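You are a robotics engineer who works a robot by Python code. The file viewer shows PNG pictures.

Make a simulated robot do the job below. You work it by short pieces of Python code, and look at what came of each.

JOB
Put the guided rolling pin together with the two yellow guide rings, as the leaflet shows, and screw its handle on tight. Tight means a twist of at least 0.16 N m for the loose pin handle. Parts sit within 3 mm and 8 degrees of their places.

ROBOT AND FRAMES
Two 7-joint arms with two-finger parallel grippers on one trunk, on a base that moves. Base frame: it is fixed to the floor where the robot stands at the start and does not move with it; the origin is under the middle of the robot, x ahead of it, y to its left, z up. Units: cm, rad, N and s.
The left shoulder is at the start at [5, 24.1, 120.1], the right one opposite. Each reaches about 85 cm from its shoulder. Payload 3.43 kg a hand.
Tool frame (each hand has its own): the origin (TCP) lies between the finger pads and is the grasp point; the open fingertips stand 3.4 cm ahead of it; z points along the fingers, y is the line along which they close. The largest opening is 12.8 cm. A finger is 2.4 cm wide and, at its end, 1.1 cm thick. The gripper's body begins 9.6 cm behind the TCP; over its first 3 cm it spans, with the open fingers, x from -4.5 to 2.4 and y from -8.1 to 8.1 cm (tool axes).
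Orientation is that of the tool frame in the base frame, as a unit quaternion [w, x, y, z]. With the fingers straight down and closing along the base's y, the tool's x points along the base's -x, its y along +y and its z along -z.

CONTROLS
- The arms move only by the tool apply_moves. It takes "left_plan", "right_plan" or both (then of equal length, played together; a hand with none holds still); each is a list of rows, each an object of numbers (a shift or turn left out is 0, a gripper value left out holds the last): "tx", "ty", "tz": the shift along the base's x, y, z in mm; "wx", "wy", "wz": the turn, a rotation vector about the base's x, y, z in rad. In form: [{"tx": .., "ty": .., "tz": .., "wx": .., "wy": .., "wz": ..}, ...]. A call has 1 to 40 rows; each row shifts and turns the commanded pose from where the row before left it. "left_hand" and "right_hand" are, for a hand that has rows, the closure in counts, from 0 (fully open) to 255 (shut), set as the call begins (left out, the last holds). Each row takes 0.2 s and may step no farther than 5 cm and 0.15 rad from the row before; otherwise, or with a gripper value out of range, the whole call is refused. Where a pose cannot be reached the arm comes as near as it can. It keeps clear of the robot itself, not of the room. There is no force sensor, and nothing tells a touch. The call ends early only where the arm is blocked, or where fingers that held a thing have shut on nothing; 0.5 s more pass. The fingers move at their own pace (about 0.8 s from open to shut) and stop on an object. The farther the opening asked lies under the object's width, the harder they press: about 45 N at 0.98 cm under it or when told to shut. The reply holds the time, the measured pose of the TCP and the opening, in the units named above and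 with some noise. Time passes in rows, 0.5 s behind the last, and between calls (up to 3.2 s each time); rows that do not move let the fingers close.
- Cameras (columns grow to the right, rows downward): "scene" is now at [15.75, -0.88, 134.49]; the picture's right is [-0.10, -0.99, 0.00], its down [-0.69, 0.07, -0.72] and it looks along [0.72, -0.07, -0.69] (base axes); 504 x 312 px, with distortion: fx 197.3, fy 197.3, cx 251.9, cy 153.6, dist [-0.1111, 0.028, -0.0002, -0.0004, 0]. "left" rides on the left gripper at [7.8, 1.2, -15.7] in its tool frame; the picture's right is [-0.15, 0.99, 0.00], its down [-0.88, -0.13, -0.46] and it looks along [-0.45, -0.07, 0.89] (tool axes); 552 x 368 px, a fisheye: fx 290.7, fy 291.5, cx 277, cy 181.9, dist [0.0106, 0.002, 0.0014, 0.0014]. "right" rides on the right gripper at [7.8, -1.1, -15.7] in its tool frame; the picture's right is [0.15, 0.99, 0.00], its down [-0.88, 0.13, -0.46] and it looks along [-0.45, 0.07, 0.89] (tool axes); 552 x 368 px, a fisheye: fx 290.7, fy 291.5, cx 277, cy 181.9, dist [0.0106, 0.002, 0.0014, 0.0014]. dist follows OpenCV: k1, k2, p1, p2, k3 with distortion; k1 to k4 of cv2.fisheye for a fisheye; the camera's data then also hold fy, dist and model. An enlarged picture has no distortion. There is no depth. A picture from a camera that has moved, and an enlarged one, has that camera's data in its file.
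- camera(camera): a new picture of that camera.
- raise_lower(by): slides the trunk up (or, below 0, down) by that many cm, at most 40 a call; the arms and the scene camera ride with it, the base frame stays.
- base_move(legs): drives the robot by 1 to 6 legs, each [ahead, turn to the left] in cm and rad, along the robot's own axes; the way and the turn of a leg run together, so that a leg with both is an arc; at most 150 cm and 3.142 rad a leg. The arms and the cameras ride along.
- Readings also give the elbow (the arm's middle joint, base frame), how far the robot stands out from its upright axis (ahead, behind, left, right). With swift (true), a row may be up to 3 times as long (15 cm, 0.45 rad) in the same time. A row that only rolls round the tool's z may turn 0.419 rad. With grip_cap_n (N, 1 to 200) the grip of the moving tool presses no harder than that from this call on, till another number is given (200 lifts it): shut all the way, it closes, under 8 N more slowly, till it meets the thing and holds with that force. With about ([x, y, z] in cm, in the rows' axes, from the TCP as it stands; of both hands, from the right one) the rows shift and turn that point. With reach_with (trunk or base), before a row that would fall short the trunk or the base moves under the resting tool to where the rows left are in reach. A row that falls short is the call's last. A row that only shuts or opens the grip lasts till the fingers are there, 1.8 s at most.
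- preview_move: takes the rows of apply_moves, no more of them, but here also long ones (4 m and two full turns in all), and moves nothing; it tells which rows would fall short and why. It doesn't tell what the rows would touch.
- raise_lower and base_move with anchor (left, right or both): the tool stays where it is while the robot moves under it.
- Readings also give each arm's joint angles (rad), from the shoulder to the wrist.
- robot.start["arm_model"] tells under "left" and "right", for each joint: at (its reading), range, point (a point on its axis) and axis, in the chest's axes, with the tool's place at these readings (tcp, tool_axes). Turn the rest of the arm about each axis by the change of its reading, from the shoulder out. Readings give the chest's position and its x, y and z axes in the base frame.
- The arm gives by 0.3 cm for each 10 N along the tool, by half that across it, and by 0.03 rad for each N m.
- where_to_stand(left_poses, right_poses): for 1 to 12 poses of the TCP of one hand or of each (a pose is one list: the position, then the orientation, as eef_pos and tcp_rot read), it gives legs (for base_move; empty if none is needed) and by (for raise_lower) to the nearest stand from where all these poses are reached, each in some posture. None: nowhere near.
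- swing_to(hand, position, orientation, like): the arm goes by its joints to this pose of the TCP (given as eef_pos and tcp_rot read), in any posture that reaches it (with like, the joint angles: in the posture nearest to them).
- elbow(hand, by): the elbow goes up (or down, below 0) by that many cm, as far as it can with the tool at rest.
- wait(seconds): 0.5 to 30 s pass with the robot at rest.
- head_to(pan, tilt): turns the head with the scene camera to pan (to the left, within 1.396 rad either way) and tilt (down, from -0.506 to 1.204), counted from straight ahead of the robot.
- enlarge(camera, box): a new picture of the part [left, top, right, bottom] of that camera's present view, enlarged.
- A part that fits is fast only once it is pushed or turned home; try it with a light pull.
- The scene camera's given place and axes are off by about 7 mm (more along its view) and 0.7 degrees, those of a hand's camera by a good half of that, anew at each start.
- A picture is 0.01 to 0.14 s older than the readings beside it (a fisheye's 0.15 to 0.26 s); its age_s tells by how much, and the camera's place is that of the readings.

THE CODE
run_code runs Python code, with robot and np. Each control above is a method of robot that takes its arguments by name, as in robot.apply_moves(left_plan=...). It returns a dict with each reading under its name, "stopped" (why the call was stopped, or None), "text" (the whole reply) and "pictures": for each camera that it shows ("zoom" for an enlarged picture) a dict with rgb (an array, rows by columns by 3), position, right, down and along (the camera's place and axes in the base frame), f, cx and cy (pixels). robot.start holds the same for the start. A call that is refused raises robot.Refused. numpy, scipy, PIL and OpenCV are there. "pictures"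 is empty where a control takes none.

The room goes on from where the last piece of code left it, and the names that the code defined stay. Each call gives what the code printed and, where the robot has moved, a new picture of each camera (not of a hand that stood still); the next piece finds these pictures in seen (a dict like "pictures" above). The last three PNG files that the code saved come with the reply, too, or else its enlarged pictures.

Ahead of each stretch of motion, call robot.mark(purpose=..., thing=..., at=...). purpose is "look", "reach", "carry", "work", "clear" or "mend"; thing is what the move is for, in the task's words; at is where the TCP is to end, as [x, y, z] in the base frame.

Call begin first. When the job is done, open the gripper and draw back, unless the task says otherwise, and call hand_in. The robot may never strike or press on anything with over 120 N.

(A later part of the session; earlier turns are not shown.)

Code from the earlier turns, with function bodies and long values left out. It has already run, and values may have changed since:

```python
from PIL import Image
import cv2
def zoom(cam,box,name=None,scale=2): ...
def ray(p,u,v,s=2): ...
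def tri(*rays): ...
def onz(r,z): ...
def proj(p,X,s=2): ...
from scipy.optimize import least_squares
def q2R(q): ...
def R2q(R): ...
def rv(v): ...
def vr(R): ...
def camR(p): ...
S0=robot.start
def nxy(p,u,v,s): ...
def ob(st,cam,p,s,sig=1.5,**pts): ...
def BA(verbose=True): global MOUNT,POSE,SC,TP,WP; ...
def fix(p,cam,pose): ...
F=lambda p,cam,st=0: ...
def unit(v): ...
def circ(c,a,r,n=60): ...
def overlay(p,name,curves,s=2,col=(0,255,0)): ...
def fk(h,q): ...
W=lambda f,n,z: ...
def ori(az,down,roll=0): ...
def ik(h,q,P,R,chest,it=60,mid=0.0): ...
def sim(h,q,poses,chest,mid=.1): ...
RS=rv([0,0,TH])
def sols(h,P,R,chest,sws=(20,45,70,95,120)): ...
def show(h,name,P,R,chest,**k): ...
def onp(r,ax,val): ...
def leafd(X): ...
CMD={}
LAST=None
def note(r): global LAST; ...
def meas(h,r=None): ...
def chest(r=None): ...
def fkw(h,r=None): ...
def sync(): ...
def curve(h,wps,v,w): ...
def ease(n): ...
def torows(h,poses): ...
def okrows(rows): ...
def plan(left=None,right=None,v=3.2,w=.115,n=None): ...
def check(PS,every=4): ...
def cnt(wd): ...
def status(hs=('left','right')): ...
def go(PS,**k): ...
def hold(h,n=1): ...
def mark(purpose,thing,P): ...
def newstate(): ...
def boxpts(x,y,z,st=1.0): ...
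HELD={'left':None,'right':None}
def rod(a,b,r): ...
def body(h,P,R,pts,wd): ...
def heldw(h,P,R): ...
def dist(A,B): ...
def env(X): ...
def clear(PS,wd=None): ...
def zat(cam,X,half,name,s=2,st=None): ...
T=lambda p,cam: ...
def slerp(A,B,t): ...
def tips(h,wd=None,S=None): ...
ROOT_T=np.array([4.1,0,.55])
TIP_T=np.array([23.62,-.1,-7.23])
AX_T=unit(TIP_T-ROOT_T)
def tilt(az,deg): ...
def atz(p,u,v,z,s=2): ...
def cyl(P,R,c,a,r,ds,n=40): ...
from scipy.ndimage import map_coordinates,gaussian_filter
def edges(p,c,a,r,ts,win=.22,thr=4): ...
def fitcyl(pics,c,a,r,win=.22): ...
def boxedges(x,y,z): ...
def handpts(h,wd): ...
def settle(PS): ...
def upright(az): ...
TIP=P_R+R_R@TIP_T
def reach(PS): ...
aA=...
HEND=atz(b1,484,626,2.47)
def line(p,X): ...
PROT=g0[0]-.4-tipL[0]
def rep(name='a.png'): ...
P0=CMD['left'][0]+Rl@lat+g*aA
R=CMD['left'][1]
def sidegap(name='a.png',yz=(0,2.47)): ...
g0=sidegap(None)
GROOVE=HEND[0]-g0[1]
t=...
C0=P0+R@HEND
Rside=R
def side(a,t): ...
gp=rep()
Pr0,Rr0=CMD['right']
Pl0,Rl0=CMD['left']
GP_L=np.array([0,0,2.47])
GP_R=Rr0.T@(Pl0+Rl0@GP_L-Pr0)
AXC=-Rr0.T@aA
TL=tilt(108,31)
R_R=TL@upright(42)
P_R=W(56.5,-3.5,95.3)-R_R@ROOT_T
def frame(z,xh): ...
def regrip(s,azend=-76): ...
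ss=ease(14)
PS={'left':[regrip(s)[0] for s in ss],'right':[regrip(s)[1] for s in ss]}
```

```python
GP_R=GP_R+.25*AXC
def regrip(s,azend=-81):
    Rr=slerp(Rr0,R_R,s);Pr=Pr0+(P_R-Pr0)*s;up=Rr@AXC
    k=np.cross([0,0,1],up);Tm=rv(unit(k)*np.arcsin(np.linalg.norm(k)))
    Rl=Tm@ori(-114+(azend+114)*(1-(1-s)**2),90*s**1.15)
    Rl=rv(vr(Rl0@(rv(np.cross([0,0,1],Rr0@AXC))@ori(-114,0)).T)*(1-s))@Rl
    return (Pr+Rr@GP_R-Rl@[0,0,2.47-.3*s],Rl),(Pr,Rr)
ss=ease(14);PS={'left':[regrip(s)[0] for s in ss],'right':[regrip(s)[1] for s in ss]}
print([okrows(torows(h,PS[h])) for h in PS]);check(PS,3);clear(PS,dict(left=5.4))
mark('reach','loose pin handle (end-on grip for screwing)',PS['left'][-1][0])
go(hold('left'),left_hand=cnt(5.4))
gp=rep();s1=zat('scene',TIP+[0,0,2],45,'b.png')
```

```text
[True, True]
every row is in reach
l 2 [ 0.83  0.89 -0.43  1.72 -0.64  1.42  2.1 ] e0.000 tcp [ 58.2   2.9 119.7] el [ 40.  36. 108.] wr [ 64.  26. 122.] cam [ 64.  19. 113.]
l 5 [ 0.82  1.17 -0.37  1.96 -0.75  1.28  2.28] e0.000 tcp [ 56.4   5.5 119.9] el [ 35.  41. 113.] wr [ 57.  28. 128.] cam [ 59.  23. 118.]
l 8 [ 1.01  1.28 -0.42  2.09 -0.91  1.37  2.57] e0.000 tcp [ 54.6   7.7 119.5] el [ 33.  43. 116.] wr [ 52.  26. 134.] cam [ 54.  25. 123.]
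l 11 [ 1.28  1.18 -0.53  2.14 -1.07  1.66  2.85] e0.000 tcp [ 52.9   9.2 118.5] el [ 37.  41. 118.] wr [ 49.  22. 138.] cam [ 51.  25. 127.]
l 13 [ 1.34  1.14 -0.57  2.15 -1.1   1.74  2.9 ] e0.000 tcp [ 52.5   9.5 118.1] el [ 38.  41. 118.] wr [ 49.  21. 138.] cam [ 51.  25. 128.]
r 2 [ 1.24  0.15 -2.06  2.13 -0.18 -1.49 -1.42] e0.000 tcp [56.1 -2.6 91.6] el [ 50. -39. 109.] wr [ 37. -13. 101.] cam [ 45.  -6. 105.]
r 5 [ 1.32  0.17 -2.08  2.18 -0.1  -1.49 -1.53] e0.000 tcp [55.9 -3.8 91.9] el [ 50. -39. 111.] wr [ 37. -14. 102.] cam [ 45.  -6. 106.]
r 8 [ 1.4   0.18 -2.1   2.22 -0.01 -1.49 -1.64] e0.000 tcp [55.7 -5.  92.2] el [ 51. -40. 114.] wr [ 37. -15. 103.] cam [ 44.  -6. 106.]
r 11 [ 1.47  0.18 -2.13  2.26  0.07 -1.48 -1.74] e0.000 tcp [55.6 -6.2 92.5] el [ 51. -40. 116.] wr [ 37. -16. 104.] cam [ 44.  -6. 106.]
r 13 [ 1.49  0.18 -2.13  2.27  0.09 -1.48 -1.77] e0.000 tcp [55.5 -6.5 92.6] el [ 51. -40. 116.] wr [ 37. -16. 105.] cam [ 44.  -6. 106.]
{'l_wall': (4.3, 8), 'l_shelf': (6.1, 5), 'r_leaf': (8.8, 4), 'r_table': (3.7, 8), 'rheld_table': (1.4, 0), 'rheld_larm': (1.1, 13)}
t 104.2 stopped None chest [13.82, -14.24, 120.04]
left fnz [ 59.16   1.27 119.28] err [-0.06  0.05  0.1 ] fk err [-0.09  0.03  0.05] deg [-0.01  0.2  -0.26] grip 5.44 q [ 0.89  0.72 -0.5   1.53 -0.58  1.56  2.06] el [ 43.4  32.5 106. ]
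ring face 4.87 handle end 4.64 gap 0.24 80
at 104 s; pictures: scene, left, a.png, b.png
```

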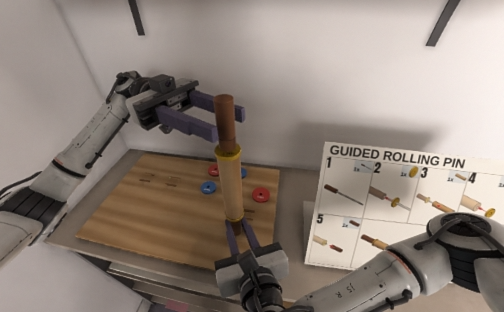

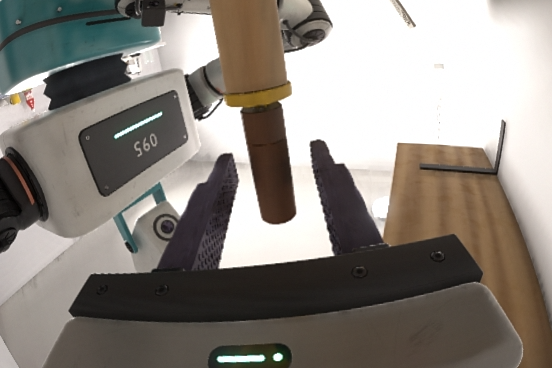

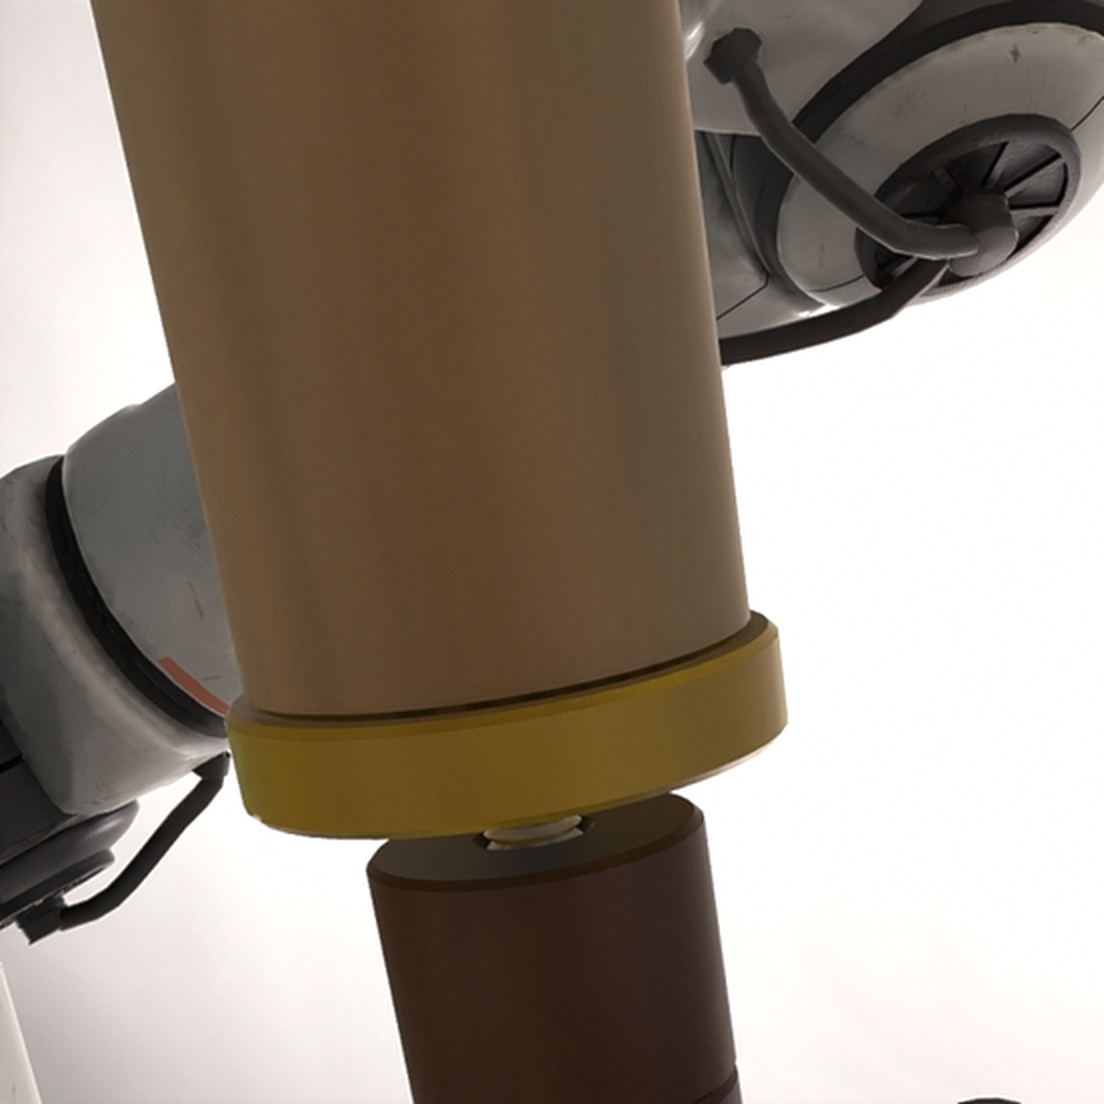

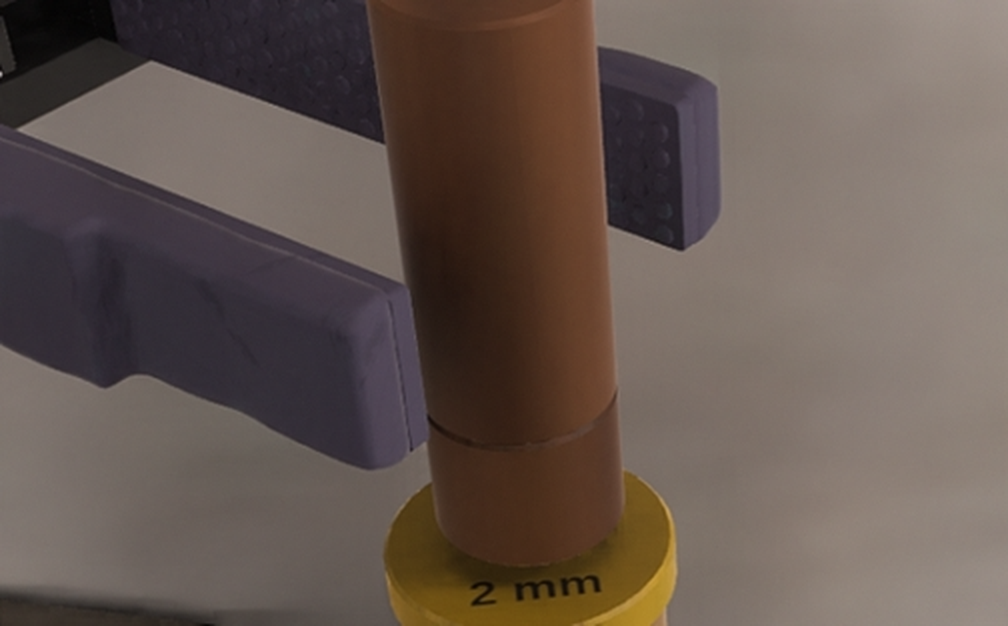

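```python
r=go(settle(settle(PS)))
if r['stopped']: sync()
st=newstate();Pl,Rl=POSE[st]['left'];Pr,Rr=POSE[st]['right']
TIPW=Pr+Rr@TIP_T;up=Rr@AX_T
k2=F(zoom('left',[195,80,355,240],'a.png'),'left',st);s2=zat('scene',TIPW+2*up,50,'b.png',3);s3=zat('scene',TIPW-10*up,65,None)
cA,aA=fitcyl([(s3,np.arange(3,19.5,.4)),(k2,np.arange(3.5,19,.3))],TIPW,-up,2.0,.35)
cB,aB=fitcyl([(s2,-np.arange(-.8,7,.2)),(k2,-np.arange(-.8,7,.2))],cA,aA,1.4,.25)
print(Rl.T@(cA-Pl),np.degrees(Rl.T@aA)[:2]);print(Rl.T@(cB-Pl),np.degrees(Rl.T@aB)[:2])
cs=[circ(cB-d*aB,aB,1.4) for d in(-1.1,7.3)]+[circ(cA+1.7*aA,aA,2.2)]
overlay(k2,'a.png',cs);overlay(s2,'b.png',cs,3)
```

```text
t 107.5 stopped None chest [13.72, -14.39, 120.21]
left fnz [ 52.56   9.5  118.24] err [ 0.07 -0.05  0.09] fk err [-0.12 -0.13  0.11] deg [-0.02  0.12 -0.  ] grip 5.44 q [ 1.33  1.14 -0.56  2.15 -1.1   1.74  2.91] el [ 38.   40.6 118.6]
right fnz [55.56 -6.51 92.33] err [ 0.04 -0.01 -0.3 ] fk err [-0.09 -0.17 -0.16] deg [ 0.03 -0.39 -0.46] grip 2.67 q [ 1.47  0.17 -2.13  2.26  0.07 -1.49 -1.77] el [ 51.4 -39.6 116. ]
n [84, 102] dr -0.024 mad 0.006
n [77, 77] dr -0.003 mad 0.007
[ 0.15 -0.37  5.88] [0.36 1.16]
[ 0.11 -0.35  5.88] [1.37 1.48]
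at 108 s; pictures: scene, right, left, a.png, b.png
```

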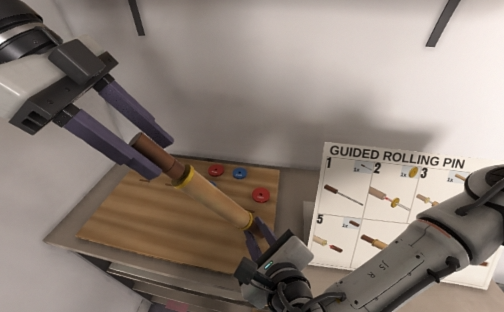

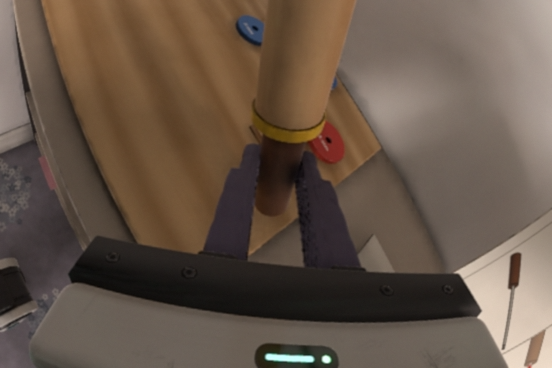

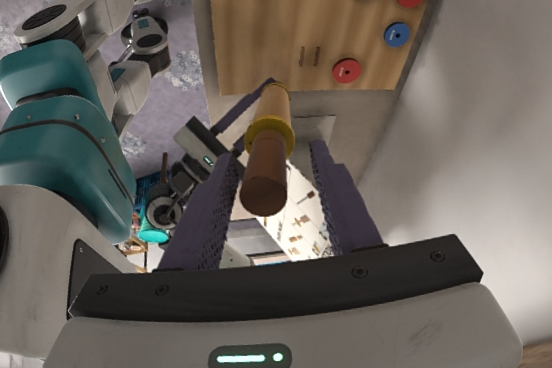

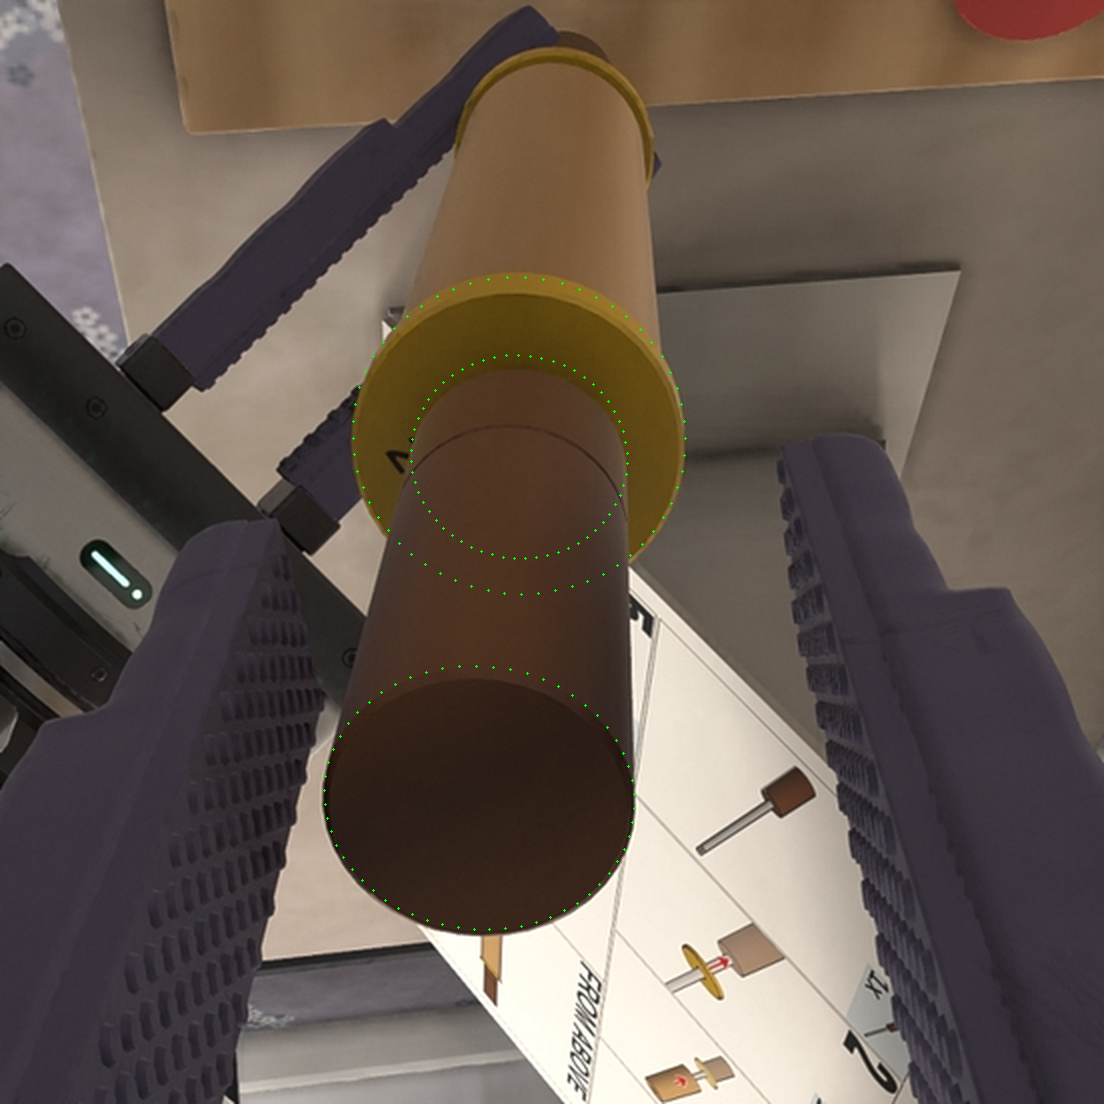

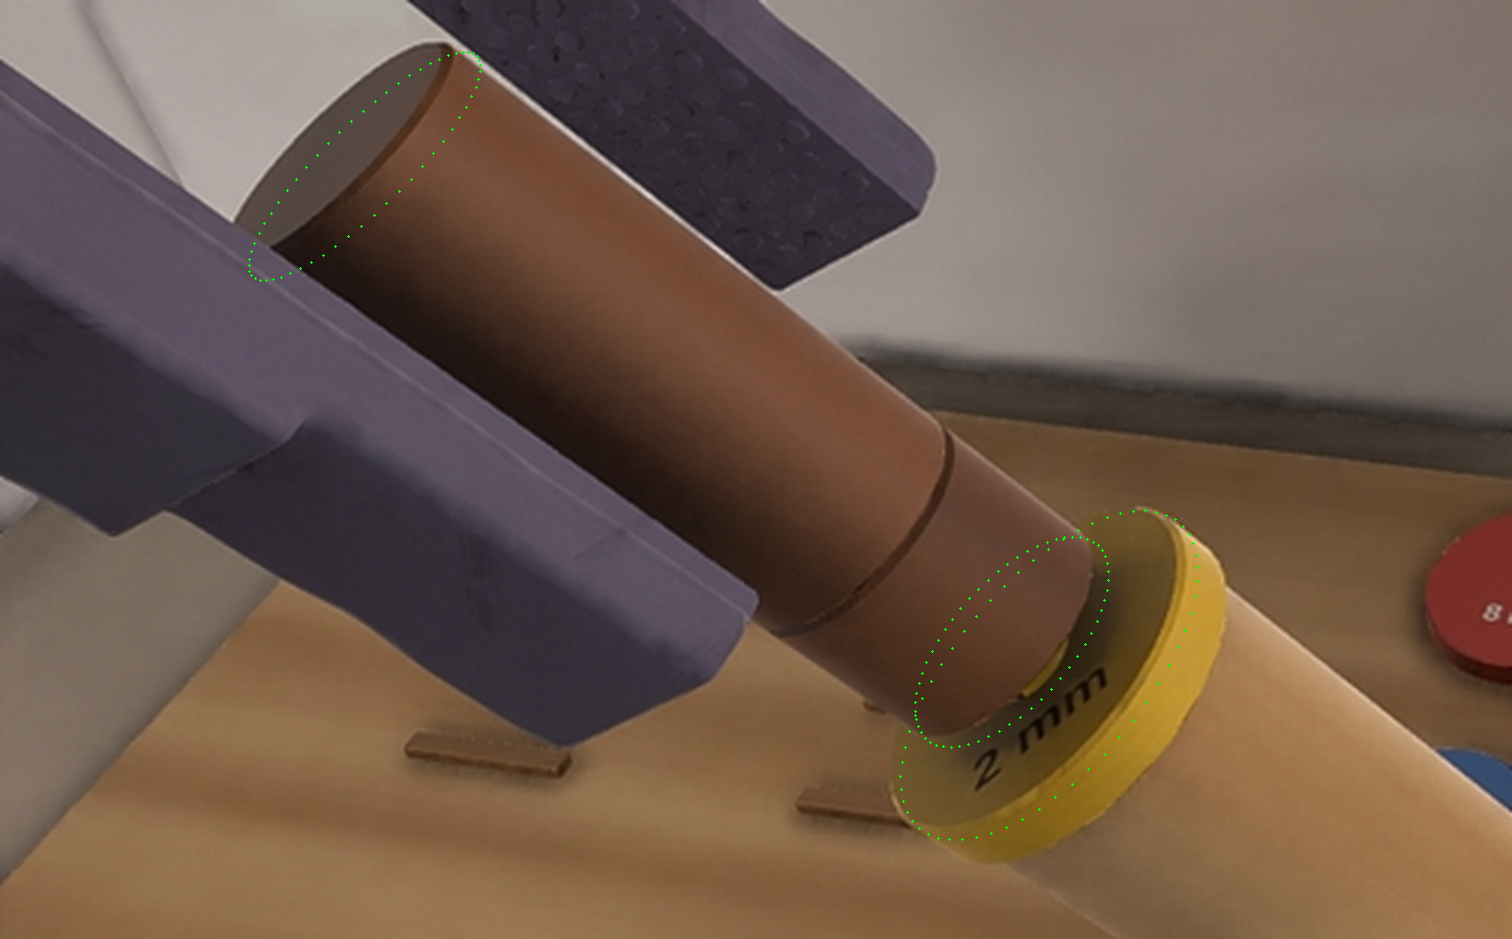

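```python
BOXS=None
def scenegap(name='b.png'):
    global BOXS
    S=POSE[21]['scene']
    if BOXS is None:
        u,v=proj(fix(S0['pictures']['scene'],'scene',S),cA+.3*aA,1);BOXS=[int(u-34),int(v-22),int(u+34),int(v+22)]
    p=fix(zoom('scene',BOXS,name),'scene',S)
    return p
Pc,Rc_=CMD['left'];am=unit(2*aA+aB);R0=rv(np.cross(Rl[:,2],am))@Rc_
PA0=Pc+Rc_@[0,0,5.88]+Rl@[.13,-.36,.3]-R0@[0,0,5.88];Z=R0[:,2]
def rollplan(a0,a1,P,step=.38):
    n=int(np.ceil(abs(a1-a0)/step))+2
    while np.abs(np.diff(np.r_[0,ease(n)])).max()*abs(a1-a0)>.41: n+=1
    return {'left':[(P,R0@rv([0,0,a0+(a1-a0)*s])) for s in ease(n)]}
mark('work','loose pin handle (screw it on)',PA0)
go(plan(left=[(PA0,R0)],v=1),left_hand=cnt(4.2))
g_a=scenegap('a.png');RB0=zoom('right',[330,60,552,282]);
go(hold('left'),left_hand=255,grip_cap_n=9)
print(LAST.get("left joints allow a turn about the tool's z of"))
PS=rollplan(0,5.7,PA0+.2*Z);PS['left'].insert(0,(PA0+.2*Z,R0));check(PS,5);clear(PS)
```

```text
t 108.6 stopped None chest [13.78, -14.35, 120.05]
left fnz [ 51.98   9.34 117.87] err [-0.08 -0.03  0.05] fk err [-0.14 -0.07  0.02] deg [-0.1   0.29 -0.08] grip 4.25 q [ 1.41  1.2  -0.66  2.19 -1.08  1.68  2.91] el [ 37.1  41.5 119.5]
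t 110.1 stopped None chest [13.78, -14.35, 120.05]
left fnz [ 52.06   9.31 117.94] err [ 0.01 -0.06  0.12] fk err [-0.03 -0.13  0.07] deg [-0.1   0.29 -0.08] grip 2.71 q [ 1.41  1.19 -0.66  2.18 -1.09  1.68  2.91] el [ 37.   41.5 119.7]
[5.934, 0.0]
every row is in reach
l 4 [ 1.28  1.12 -0.5   2.19 -1.13  1.76  1.87] e0.000 tcp [ 52.1   9.3 117.6] el [ 38.  40. 118.] wr [ 48.  20. 138.] cam [ 57.  21. 131.]
l 9 [ 1.12  0.88 -0.22  2.19 -1.23  2.01 -0.02] e0.000 tcp [ 52.1   9.3 117.6] el [ 43.  36. 113.] wr [ 48.  20. 138.] cam [ 49.   9. 136.]
l 14 [ 1.12  0.88 -0.22  2.19 -1.23  2.01 -2.01] e0.000 tcp [ 52.1   9.3 117.6] el [ 43.  36. 113.] wr [ 48.  20. 138.] cam [ 42.  19. 129.]
l 17 [ 1.12  0.88 -0.22  2.19 -1.23  2.01 -2.65] e0.000 tcp [ 52.1   9.3 117.6] el [ 43.  36. 113.] wr [ 48.  20. 138.] cam [ 45.  23. 127.]
{'l_wall': (5.7, 0), 'l_shelf': (3.7, 5), 'r_table': (3.8, 17), 'rheld_table': (2.7, 0), 'rheld_larm': (-0.3, 10)}
at 110 s; pictures: scene, left, a.png
```

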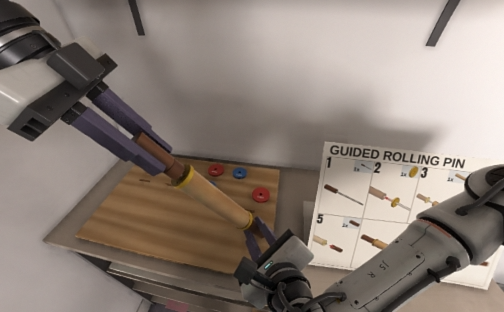

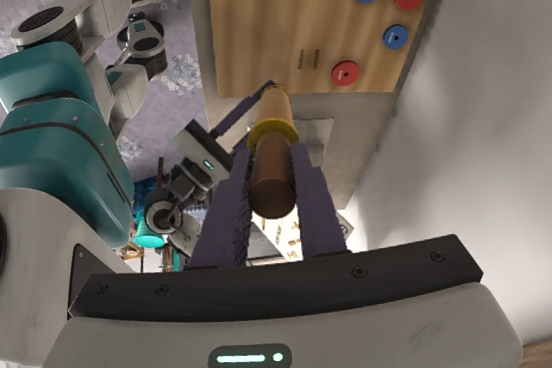

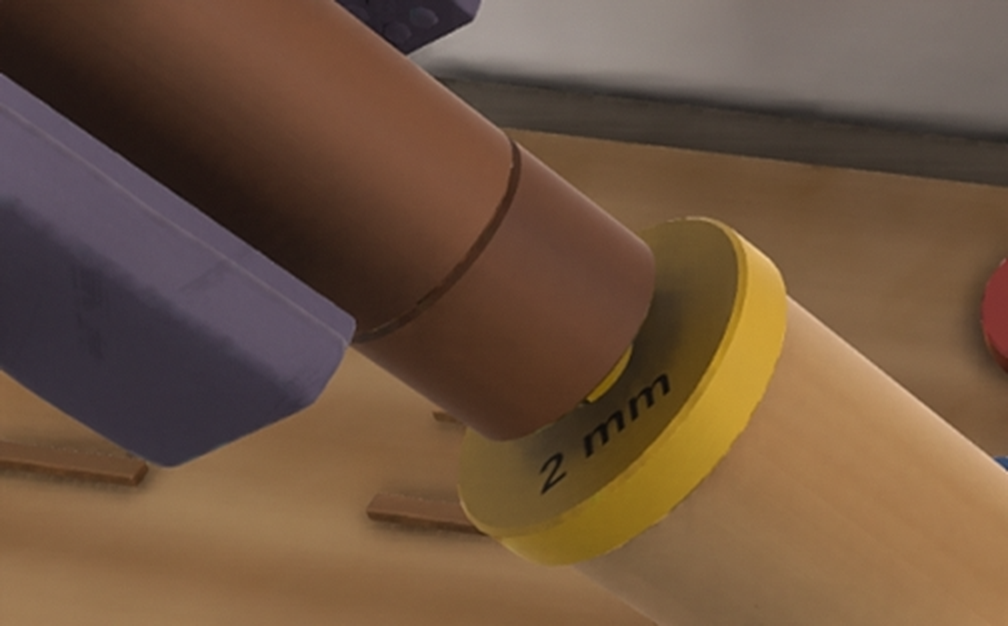

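```python
def gapfrom(p):
    v=cA-p['position'];v=unit(v-aA*(v@aA));s=np.cross(aA,v)
    def prof(ts,r,angs): return np.mean([line(p,cA+np.outer(ts,aA)+r*(-v*np.cos(a)+s*np.sin(a))) for a in angs],0)
    ts=np.arange(-1.8,.0,.005);c=prof(ts,1.4,np.linspace(-.3,.3,9)).sum(1);tg=ts[20:-20][(gaussian_filter(c,4)-gaussian_filter(c,25))[20:-20].argmin()]
    ts=np.arange(2.1,3.2,.005);c=prof(ts,2.2,np.linspace(-.3,.3,9));tr=ts[np.gradient(gaussian_filter(c[:,2]/c[:,1],4)).argmax()]
    return round(tr-.74-(tg+GROOVE),3),round(tg,3),round(tr,3)
print('before',gapfrom(g_a))
r=go(settle(PS));status(('right',))
g_b=scenegap('b.png');print('after',gapfrom(g_b));RB1=zoom('right',[330,60,552,282],'c.png')
```

```text
before (np.float64(0.594), np.float64(-1.33), np.float64(2.175))
t 114.3 stopped None chest [13.78, -14.35, 120.09]
left fnz [ 52.04   9.43 117.75] err [-0.04  0.16  0.1 ] fk err [-0.09 -0.01  0.08] deg [-0.38  0.26  0.01] grip 2.68 q [ 1.2   1.05 -0.38  2.19 -1.16  1.84 -2.72] el [ 39.9  39.1 116.3]
t 114.3 stopped None chest [13.78, -14.35, 120.09]
right fnz [55.56 -6.5  92.33] err [ 0.05 -0.   -0.3 ] fk err [-0.1  -0.06 -0.18] deg [-0.02 -0.45 -0.33] grip 2.67 q [ 1.47  0.17 -2.13  2.26  0.07 -1.5  -1.77] el [ 51.3 -39.7 115.9]
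after (np.float64(0.464), np.float64(-1.2), np.float64(2.175))
at 114 s; pictures: scene, left, b.png, c.png
```

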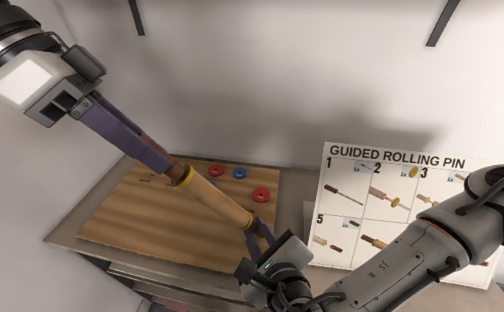

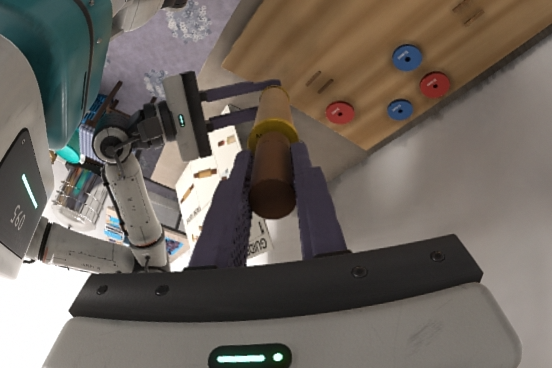

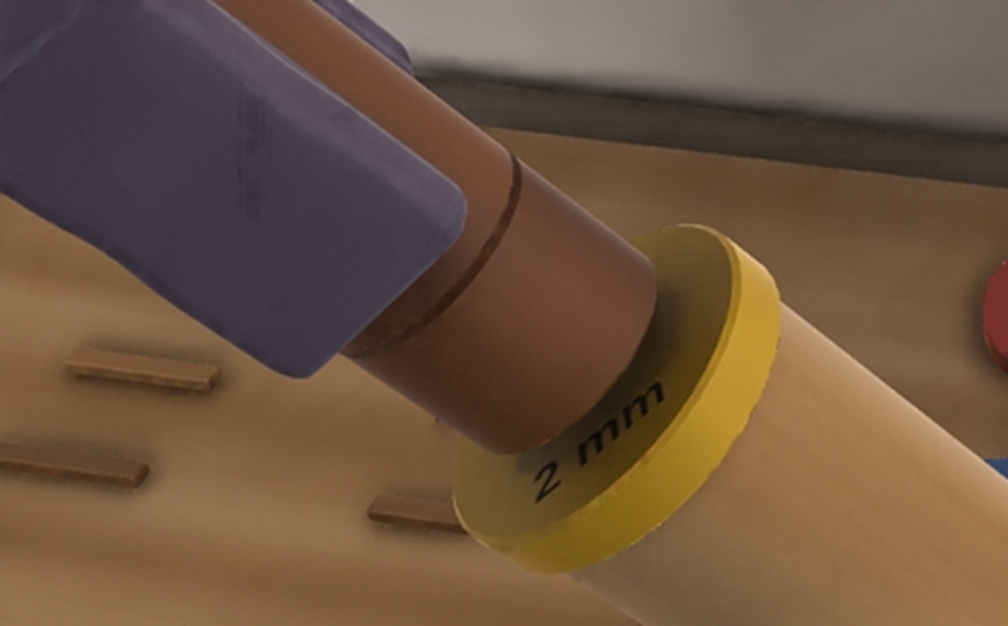

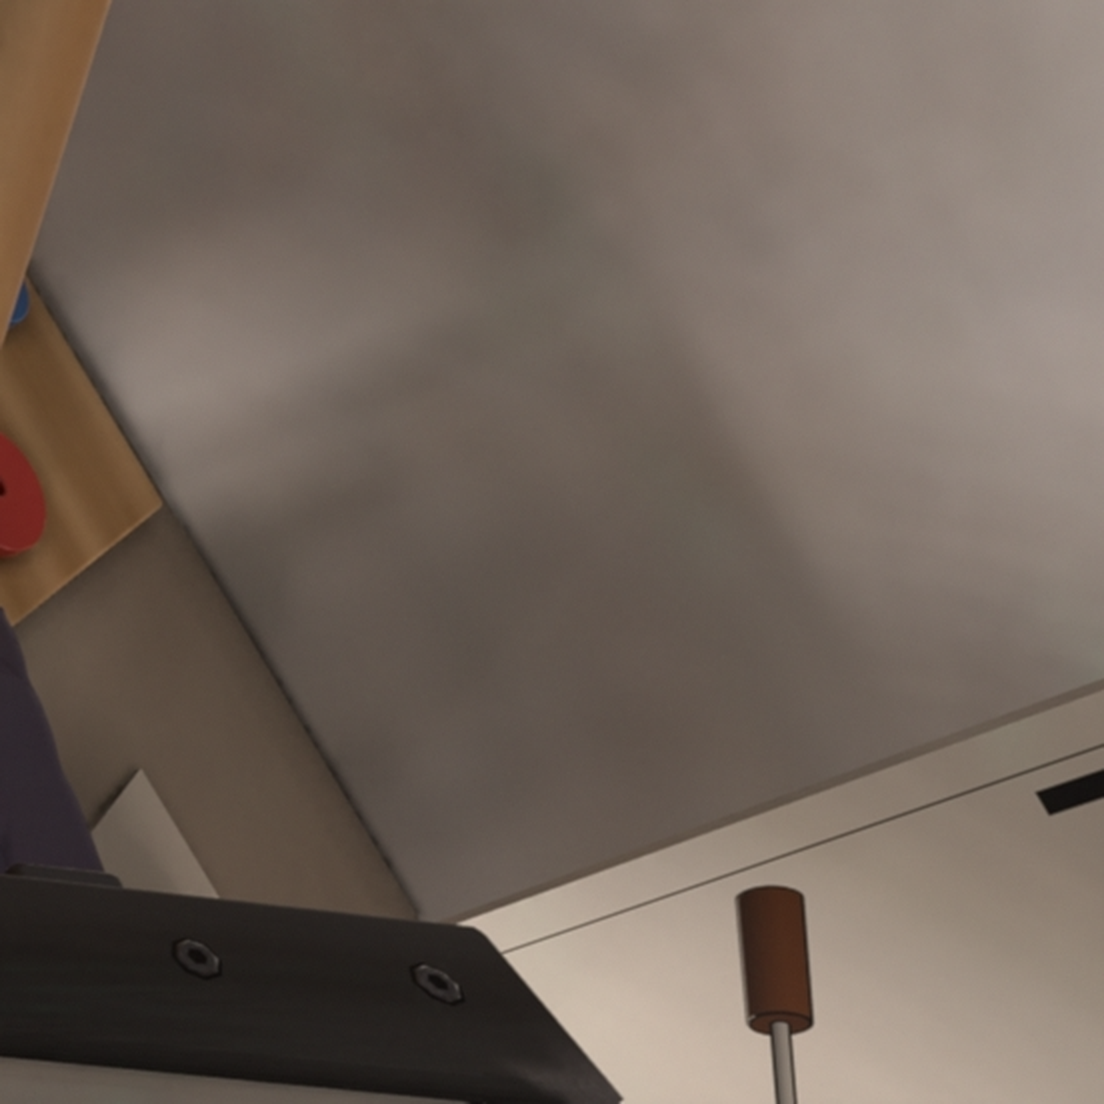

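```python
def snap(): return {h:(robot.camera(camera=h)['pictures'][h],meas(h)) for h in('left','right')}
def twist(h,A,B,show=None):
    (pa,pose),(pb,_)=A[h],B[h];p=fix(pa,h,pose)
    def pre(x): g=cv2.cvtColor(x['rgb'],cv2.COLOR_RGB2GRAY).astype(np.float32);g=np.log(g+12);g=cv2.GaussianBlur(g,(0,0),.8)-cv2.GaussianBlur(g,(0,0),4);return np.clip(128+g*250,0,255).astype(np.uint8)
    ga,gb=pre(pa),pre(pb);m=np.full(ga.shape,255,np.uint8)
    cv2.fillPoly(m,[np.array([[0,368],[55,255],[85,225],[155,235],[205,130],[235,110],[245,0],[368,0],[335,130],[395,222],[500,222],[500,290],[552,368]])],0)
    pts=cv2.goodFeaturesToTrack(ga,200,.03,6,mask=m);q,s,_=cv2.calcOpticalFlowPyrLK(ga,gb,pts,None,winSize=(13,13),maxLevel=1,criteria=(3,50,.001))
    other='left' if h=='right' else 'right';Po,Ro=A[other][1];c,Rc=chest();Bo=body(other,Po,Ro,c+fk(other,LAST[other+'_joint angles'])[2]@Rc.T,3)
    X=[];U0=[];U1=[]
    for a,b,ok in zip(pts[:,0],q[:,0],s[:,0]):
        o,d=ray(p,*a,1);Y=None
        t=(Bo[:,:3]-o)@d
        if not ok or ((np.linalg.norm(Bo[:,:3]-o-t[:,None]*d,axis=1)-Bo[:,3]<2)&(t>0)).any(): continue
        nl=W(-26,0,15.9);tl=((W(53.4,0,84)-o)@nl)/(d@nl);L=RS.T@(o+tl*d)
        if tl>0 and -62<L[1]<-18 and 84<L[2]<111: Y=RS@L
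        elif d[2]<0:
            L=RS.T@onz((o,d),85.3)
            if 45<L[0]<87 and L[1]<54: Y=RS@L
            elif h=='right' and a[0]<60 and a[1]<235: Y=onz((o,d),0)
        if Y is not None: X.append(Y);U0.append(a);U1.append(b)
    def f(x): pp=fix(pa,h,(pose[0]+x[:3],rv(x[3:])@pose[1]));return np.r_[(np.array([proj(pp,Y,1) for Y in X])-U1).ravel(),x[:3]*.3]
    s=least_squares(f,np.zeros(6),loss='cauchy',f_scale=.15,x_scale=[.1]*3+[.003]*3)
    if show:
        im=cv2.resize(pa['rgb'],None,fx=2,fy=2)
        for a,b in zip(U0,U1): cv2.arrowedLine(im,tuple(int(k) for k in a*2),tuple(int(k) for k in a*2+(b-a)*20),(0,255,0),1)
        Image.fromarray(im).save(show)
    print(h,'n',len(X),'mad %.2f'%np.median(np.abs(s.fun)),'turn about pin axis %.4f rad -> %.2f Nm'%(s.x[3:]@Z,s.x[3:]@Z/.03),'shift',RS.T@s.x[:3],'rot mrad',1000*(RS.T@s.x[3:]))
    return s.x[3:]@Z
def release():
    global SA,SB
    SA=snap();go(hold('left'),left_hand=cnt(4.2));SB=snap();twist('right',SB,SA,'a.png');twist('left',SB,SA,'c.png');print('gap',gapfrom(scenegap('b.png')))
ang=5.7;ADV=.2
def stroke(a1=5.7,adv=.08,cap=9):
    global ang,ADV
    go(rollplan(ang,0,PA0+ADV*Z));ang=0
    go(hold('left'),left_hand=255,grip_cap_n=cap)
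    ADV+=adv;PS=rollplan(0,a1,PA0+ADV*Z)
    if adv: PS['left'].insert(0,(PA0+ADV*Z,R0))
    assert reach(PS)
    r=go(settle(settle(PS)));ang=a1;assert not r['stopped']
    print('gap',gapfrom(scenegap('b.png')))
release()
stroke()
release()
```

```text
t 115.0 stopped None chest [13.78, -14.35, 120.09]
left fnz [ 52.05   9.43 117.73] err [-0.03  0.16  0.08] fk err [-0.1  -0.02  0.02] deg [-0.28  0.23  0.03] grip 4.18 q [ 1.2   1.05 -0.38  2.19 -1.16  1.84 -2.72] el [ 39.9  39.1 116.3]
right n 42 mad 0.04 turn about pin axis 0.0005 rad -> 0.02 Nm shift [0.02 0.02 0.01] rot mrad [-0.88 -0.66 -0.35]
left n 21 mad 0.03 turn about pin axis 0.0006 rad -> 0.02 Nm shift [0.06 0.01 0.03] rot mrad [ 1.53 -0.64 -0.09]
gap (np.float64(0.474), np.float64(-1.175), np.float64(2.21))
t 118.9 stopped None chest [13.84, -14.39, 120.22]
left fnz [ 52.04   9.17 117.69] err [-0.05 -0.1   0.04] fk err [ 0.04 -0.11  0.14] deg [-0.06  0.42  0.06] grip 4.18 q [ 1.67  1.27 -0.97  2.19 -1.04  1.58  2.85] el [ 34.9  42.4 122.4]
t 120.6 stopped None chest [13.84, -14.39, 120.23]
left fnz [ 52.04   9.27 117.65] err [-0.04  0.    0.  ] fk err [-0.05 -0.15  0.15] deg [0.01 0.12 0.14] grip 2.69 q [ 1.67  1.27 -0.97  2.19 -1.04  1.57  2.85] el [ 34.9  42.2 122.4]
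t 125.0 stopped None chest [13.84, -14.37, 120.19]
left fnz [ 52.14   9.3  117.6 ] err [0.04 0.07 0.02] fk err [ 0.01 -0.07  0.12] deg [-0.41  0.11 -0.11] grip 2.69 q [ 1.21  1.06 -0.4   2.19 -1.16  1.82 -2.72] el [ 39.8  39.5 116.2]
gap (np.float64(0.354), np.float64(-1.085), np.float64(2.18))
t 125.7 stopped None chest [13.84, -14.38, 120.19]
left fnz [ 52.1    9.29 117.65] err [0.   0.06 0.07] fk err [-0.03 -0.06  0.16] deg [-0.41  0.11 -0.11] grip 4.23 q [ 1.21  1.06 -0.4   2.19 -1.16  1.82 -2.72] el [ 39.8  39.5 116.2]
right n 45 mad 0.04 turn about pin axis -0.0001 rad -> -0.00 Nm shift [-0.01  0.04  0.02] rot mrad [ 2.1  -4.47  3.03]
left n 16 mad 0.06 turn about pin axis -0.0003 rad -> -0.01 Nm shift [ 0.07 -0.02 -0.13] rot mrad [ 1.53 -0.98  1.17]
gap (np.float64(0.334), np.float64(-1.07), np.float64(2.175))
at 126 s; pictures: scene, left, a.png, c.png, b.png
```

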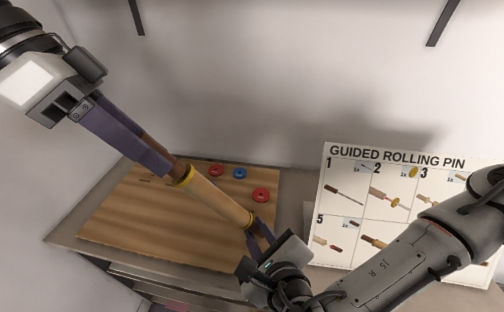

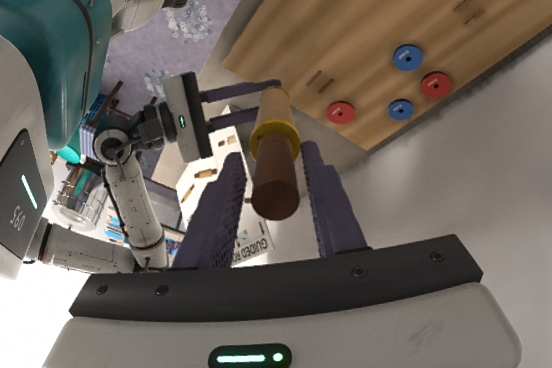

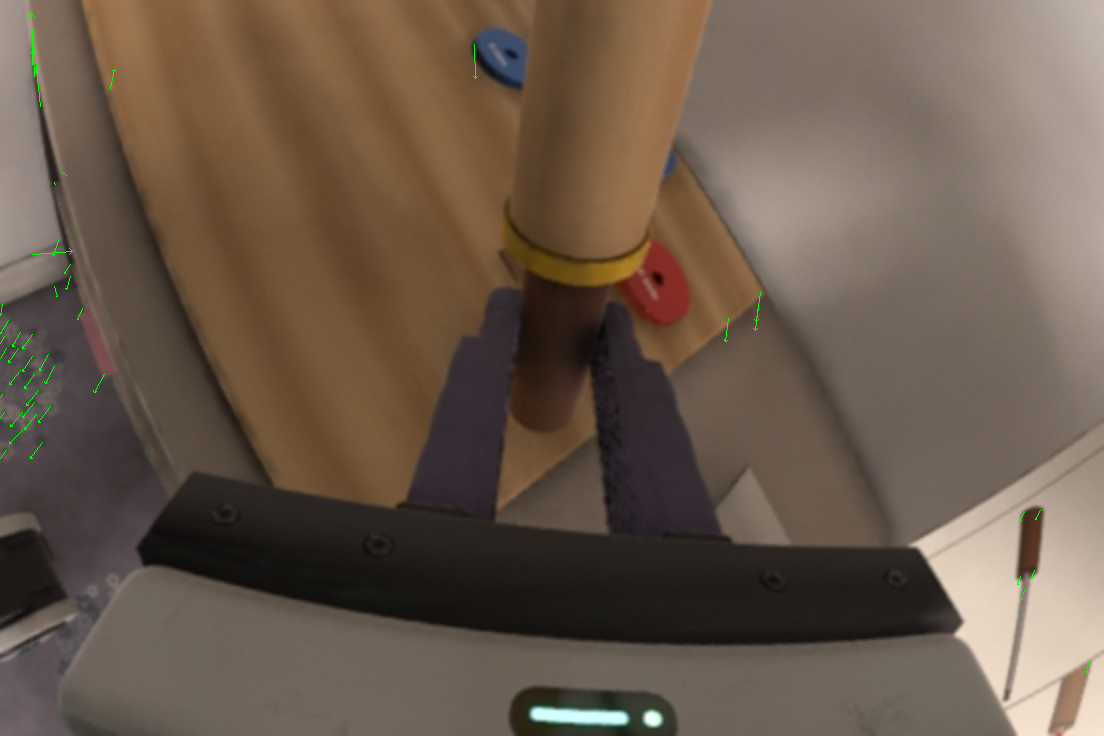

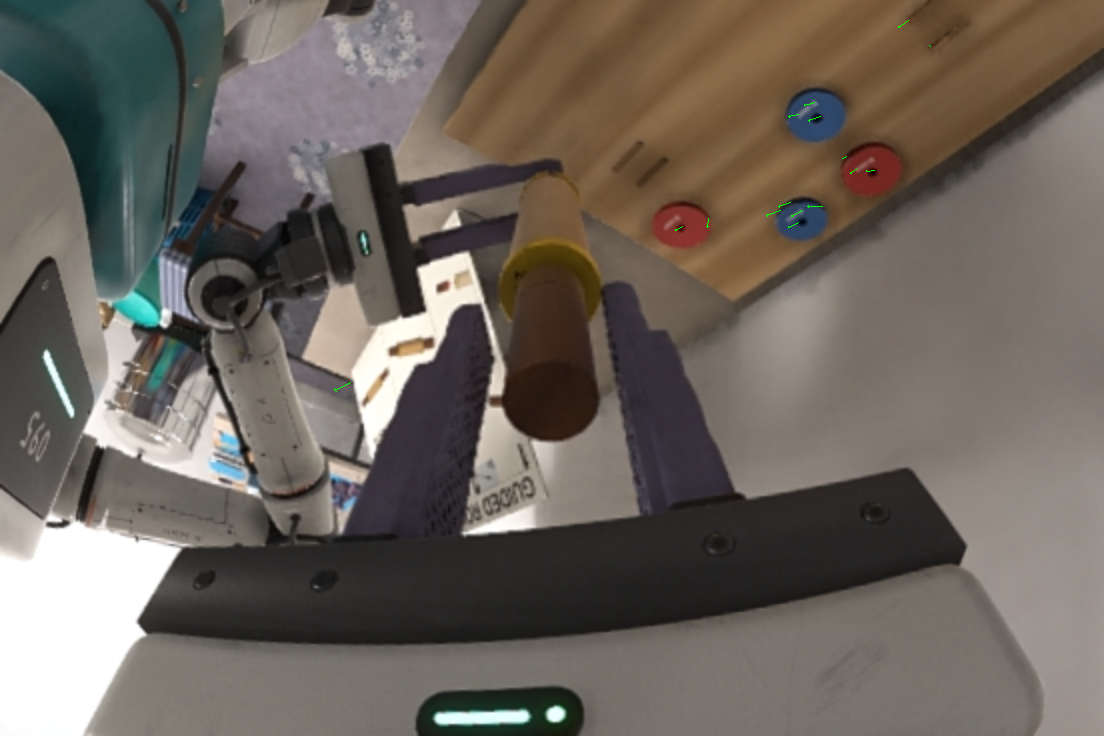

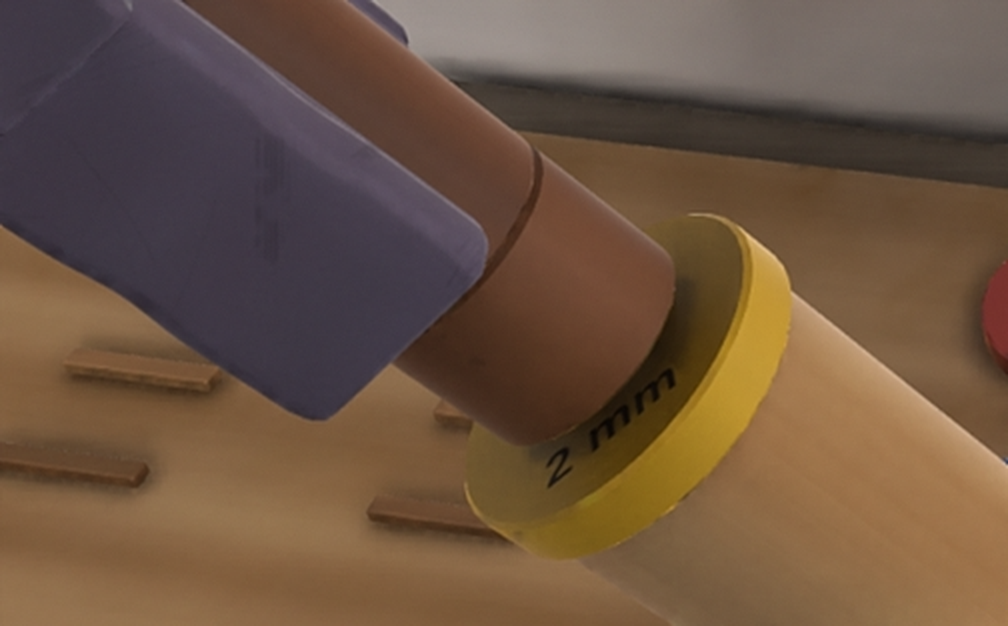

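```python
stroke(adv=.1)
SA=snap();tw=twist('right',SB,SA,'a.png')
```

```text
t 129.6 stopped None chest [13.92, -14.15, 120.05]
left fnz [ 52.01   9.2  117.64] err [-0.09 -0.03  0.06] fk err [-0.07  0.1  -0.02] deg [0.17 0.18 0.23] grip 4.23 q [ 1.67  1.28 -0.98  2.2  -1.04  1.57  2.85] el [ 34.8  42.5 122.3]
t 131.2 stopped None chest [13.91, -14.15, 120.05]
left fnz [ 52.02   9.22 117.63] err [-0.08 -0.01  0.05] fk err [-0.04  0.14 -0.08] deg [-0.03 -0.01  0.  ] grip 2.76 q [ 1.67  1.28 -0.98  2.2  -1.04  1.57  2.85] el [ 34.8  42.5 122.3]
t 135.3 stopped None chest [13.83, -14.37, 120.13]
left fnz [ 52.02   9.05 117.6 ] err [-0.1  -0.14  0.11] fk err [-0.08 -0.08  0.04] deg [-0.2   0.09  0.07] grip 2.76 q [ 1.22  1.06 -0.41  2.2  -1.16  1.82 -2.72] el [ 39.4  39.5 116.2]
gap (np.float64(0.239), np.float64(-0.975), np.float64(2.175))
right n 45 mad 0.04 turn about pin axis -0.0000 rad -> -0.00 Nm shift [-0.05  0.09  0.04] rot mrad [ 0.44 -1.84  1.13]
at 135 s; pictures: scene, left, b.png, a.png
```

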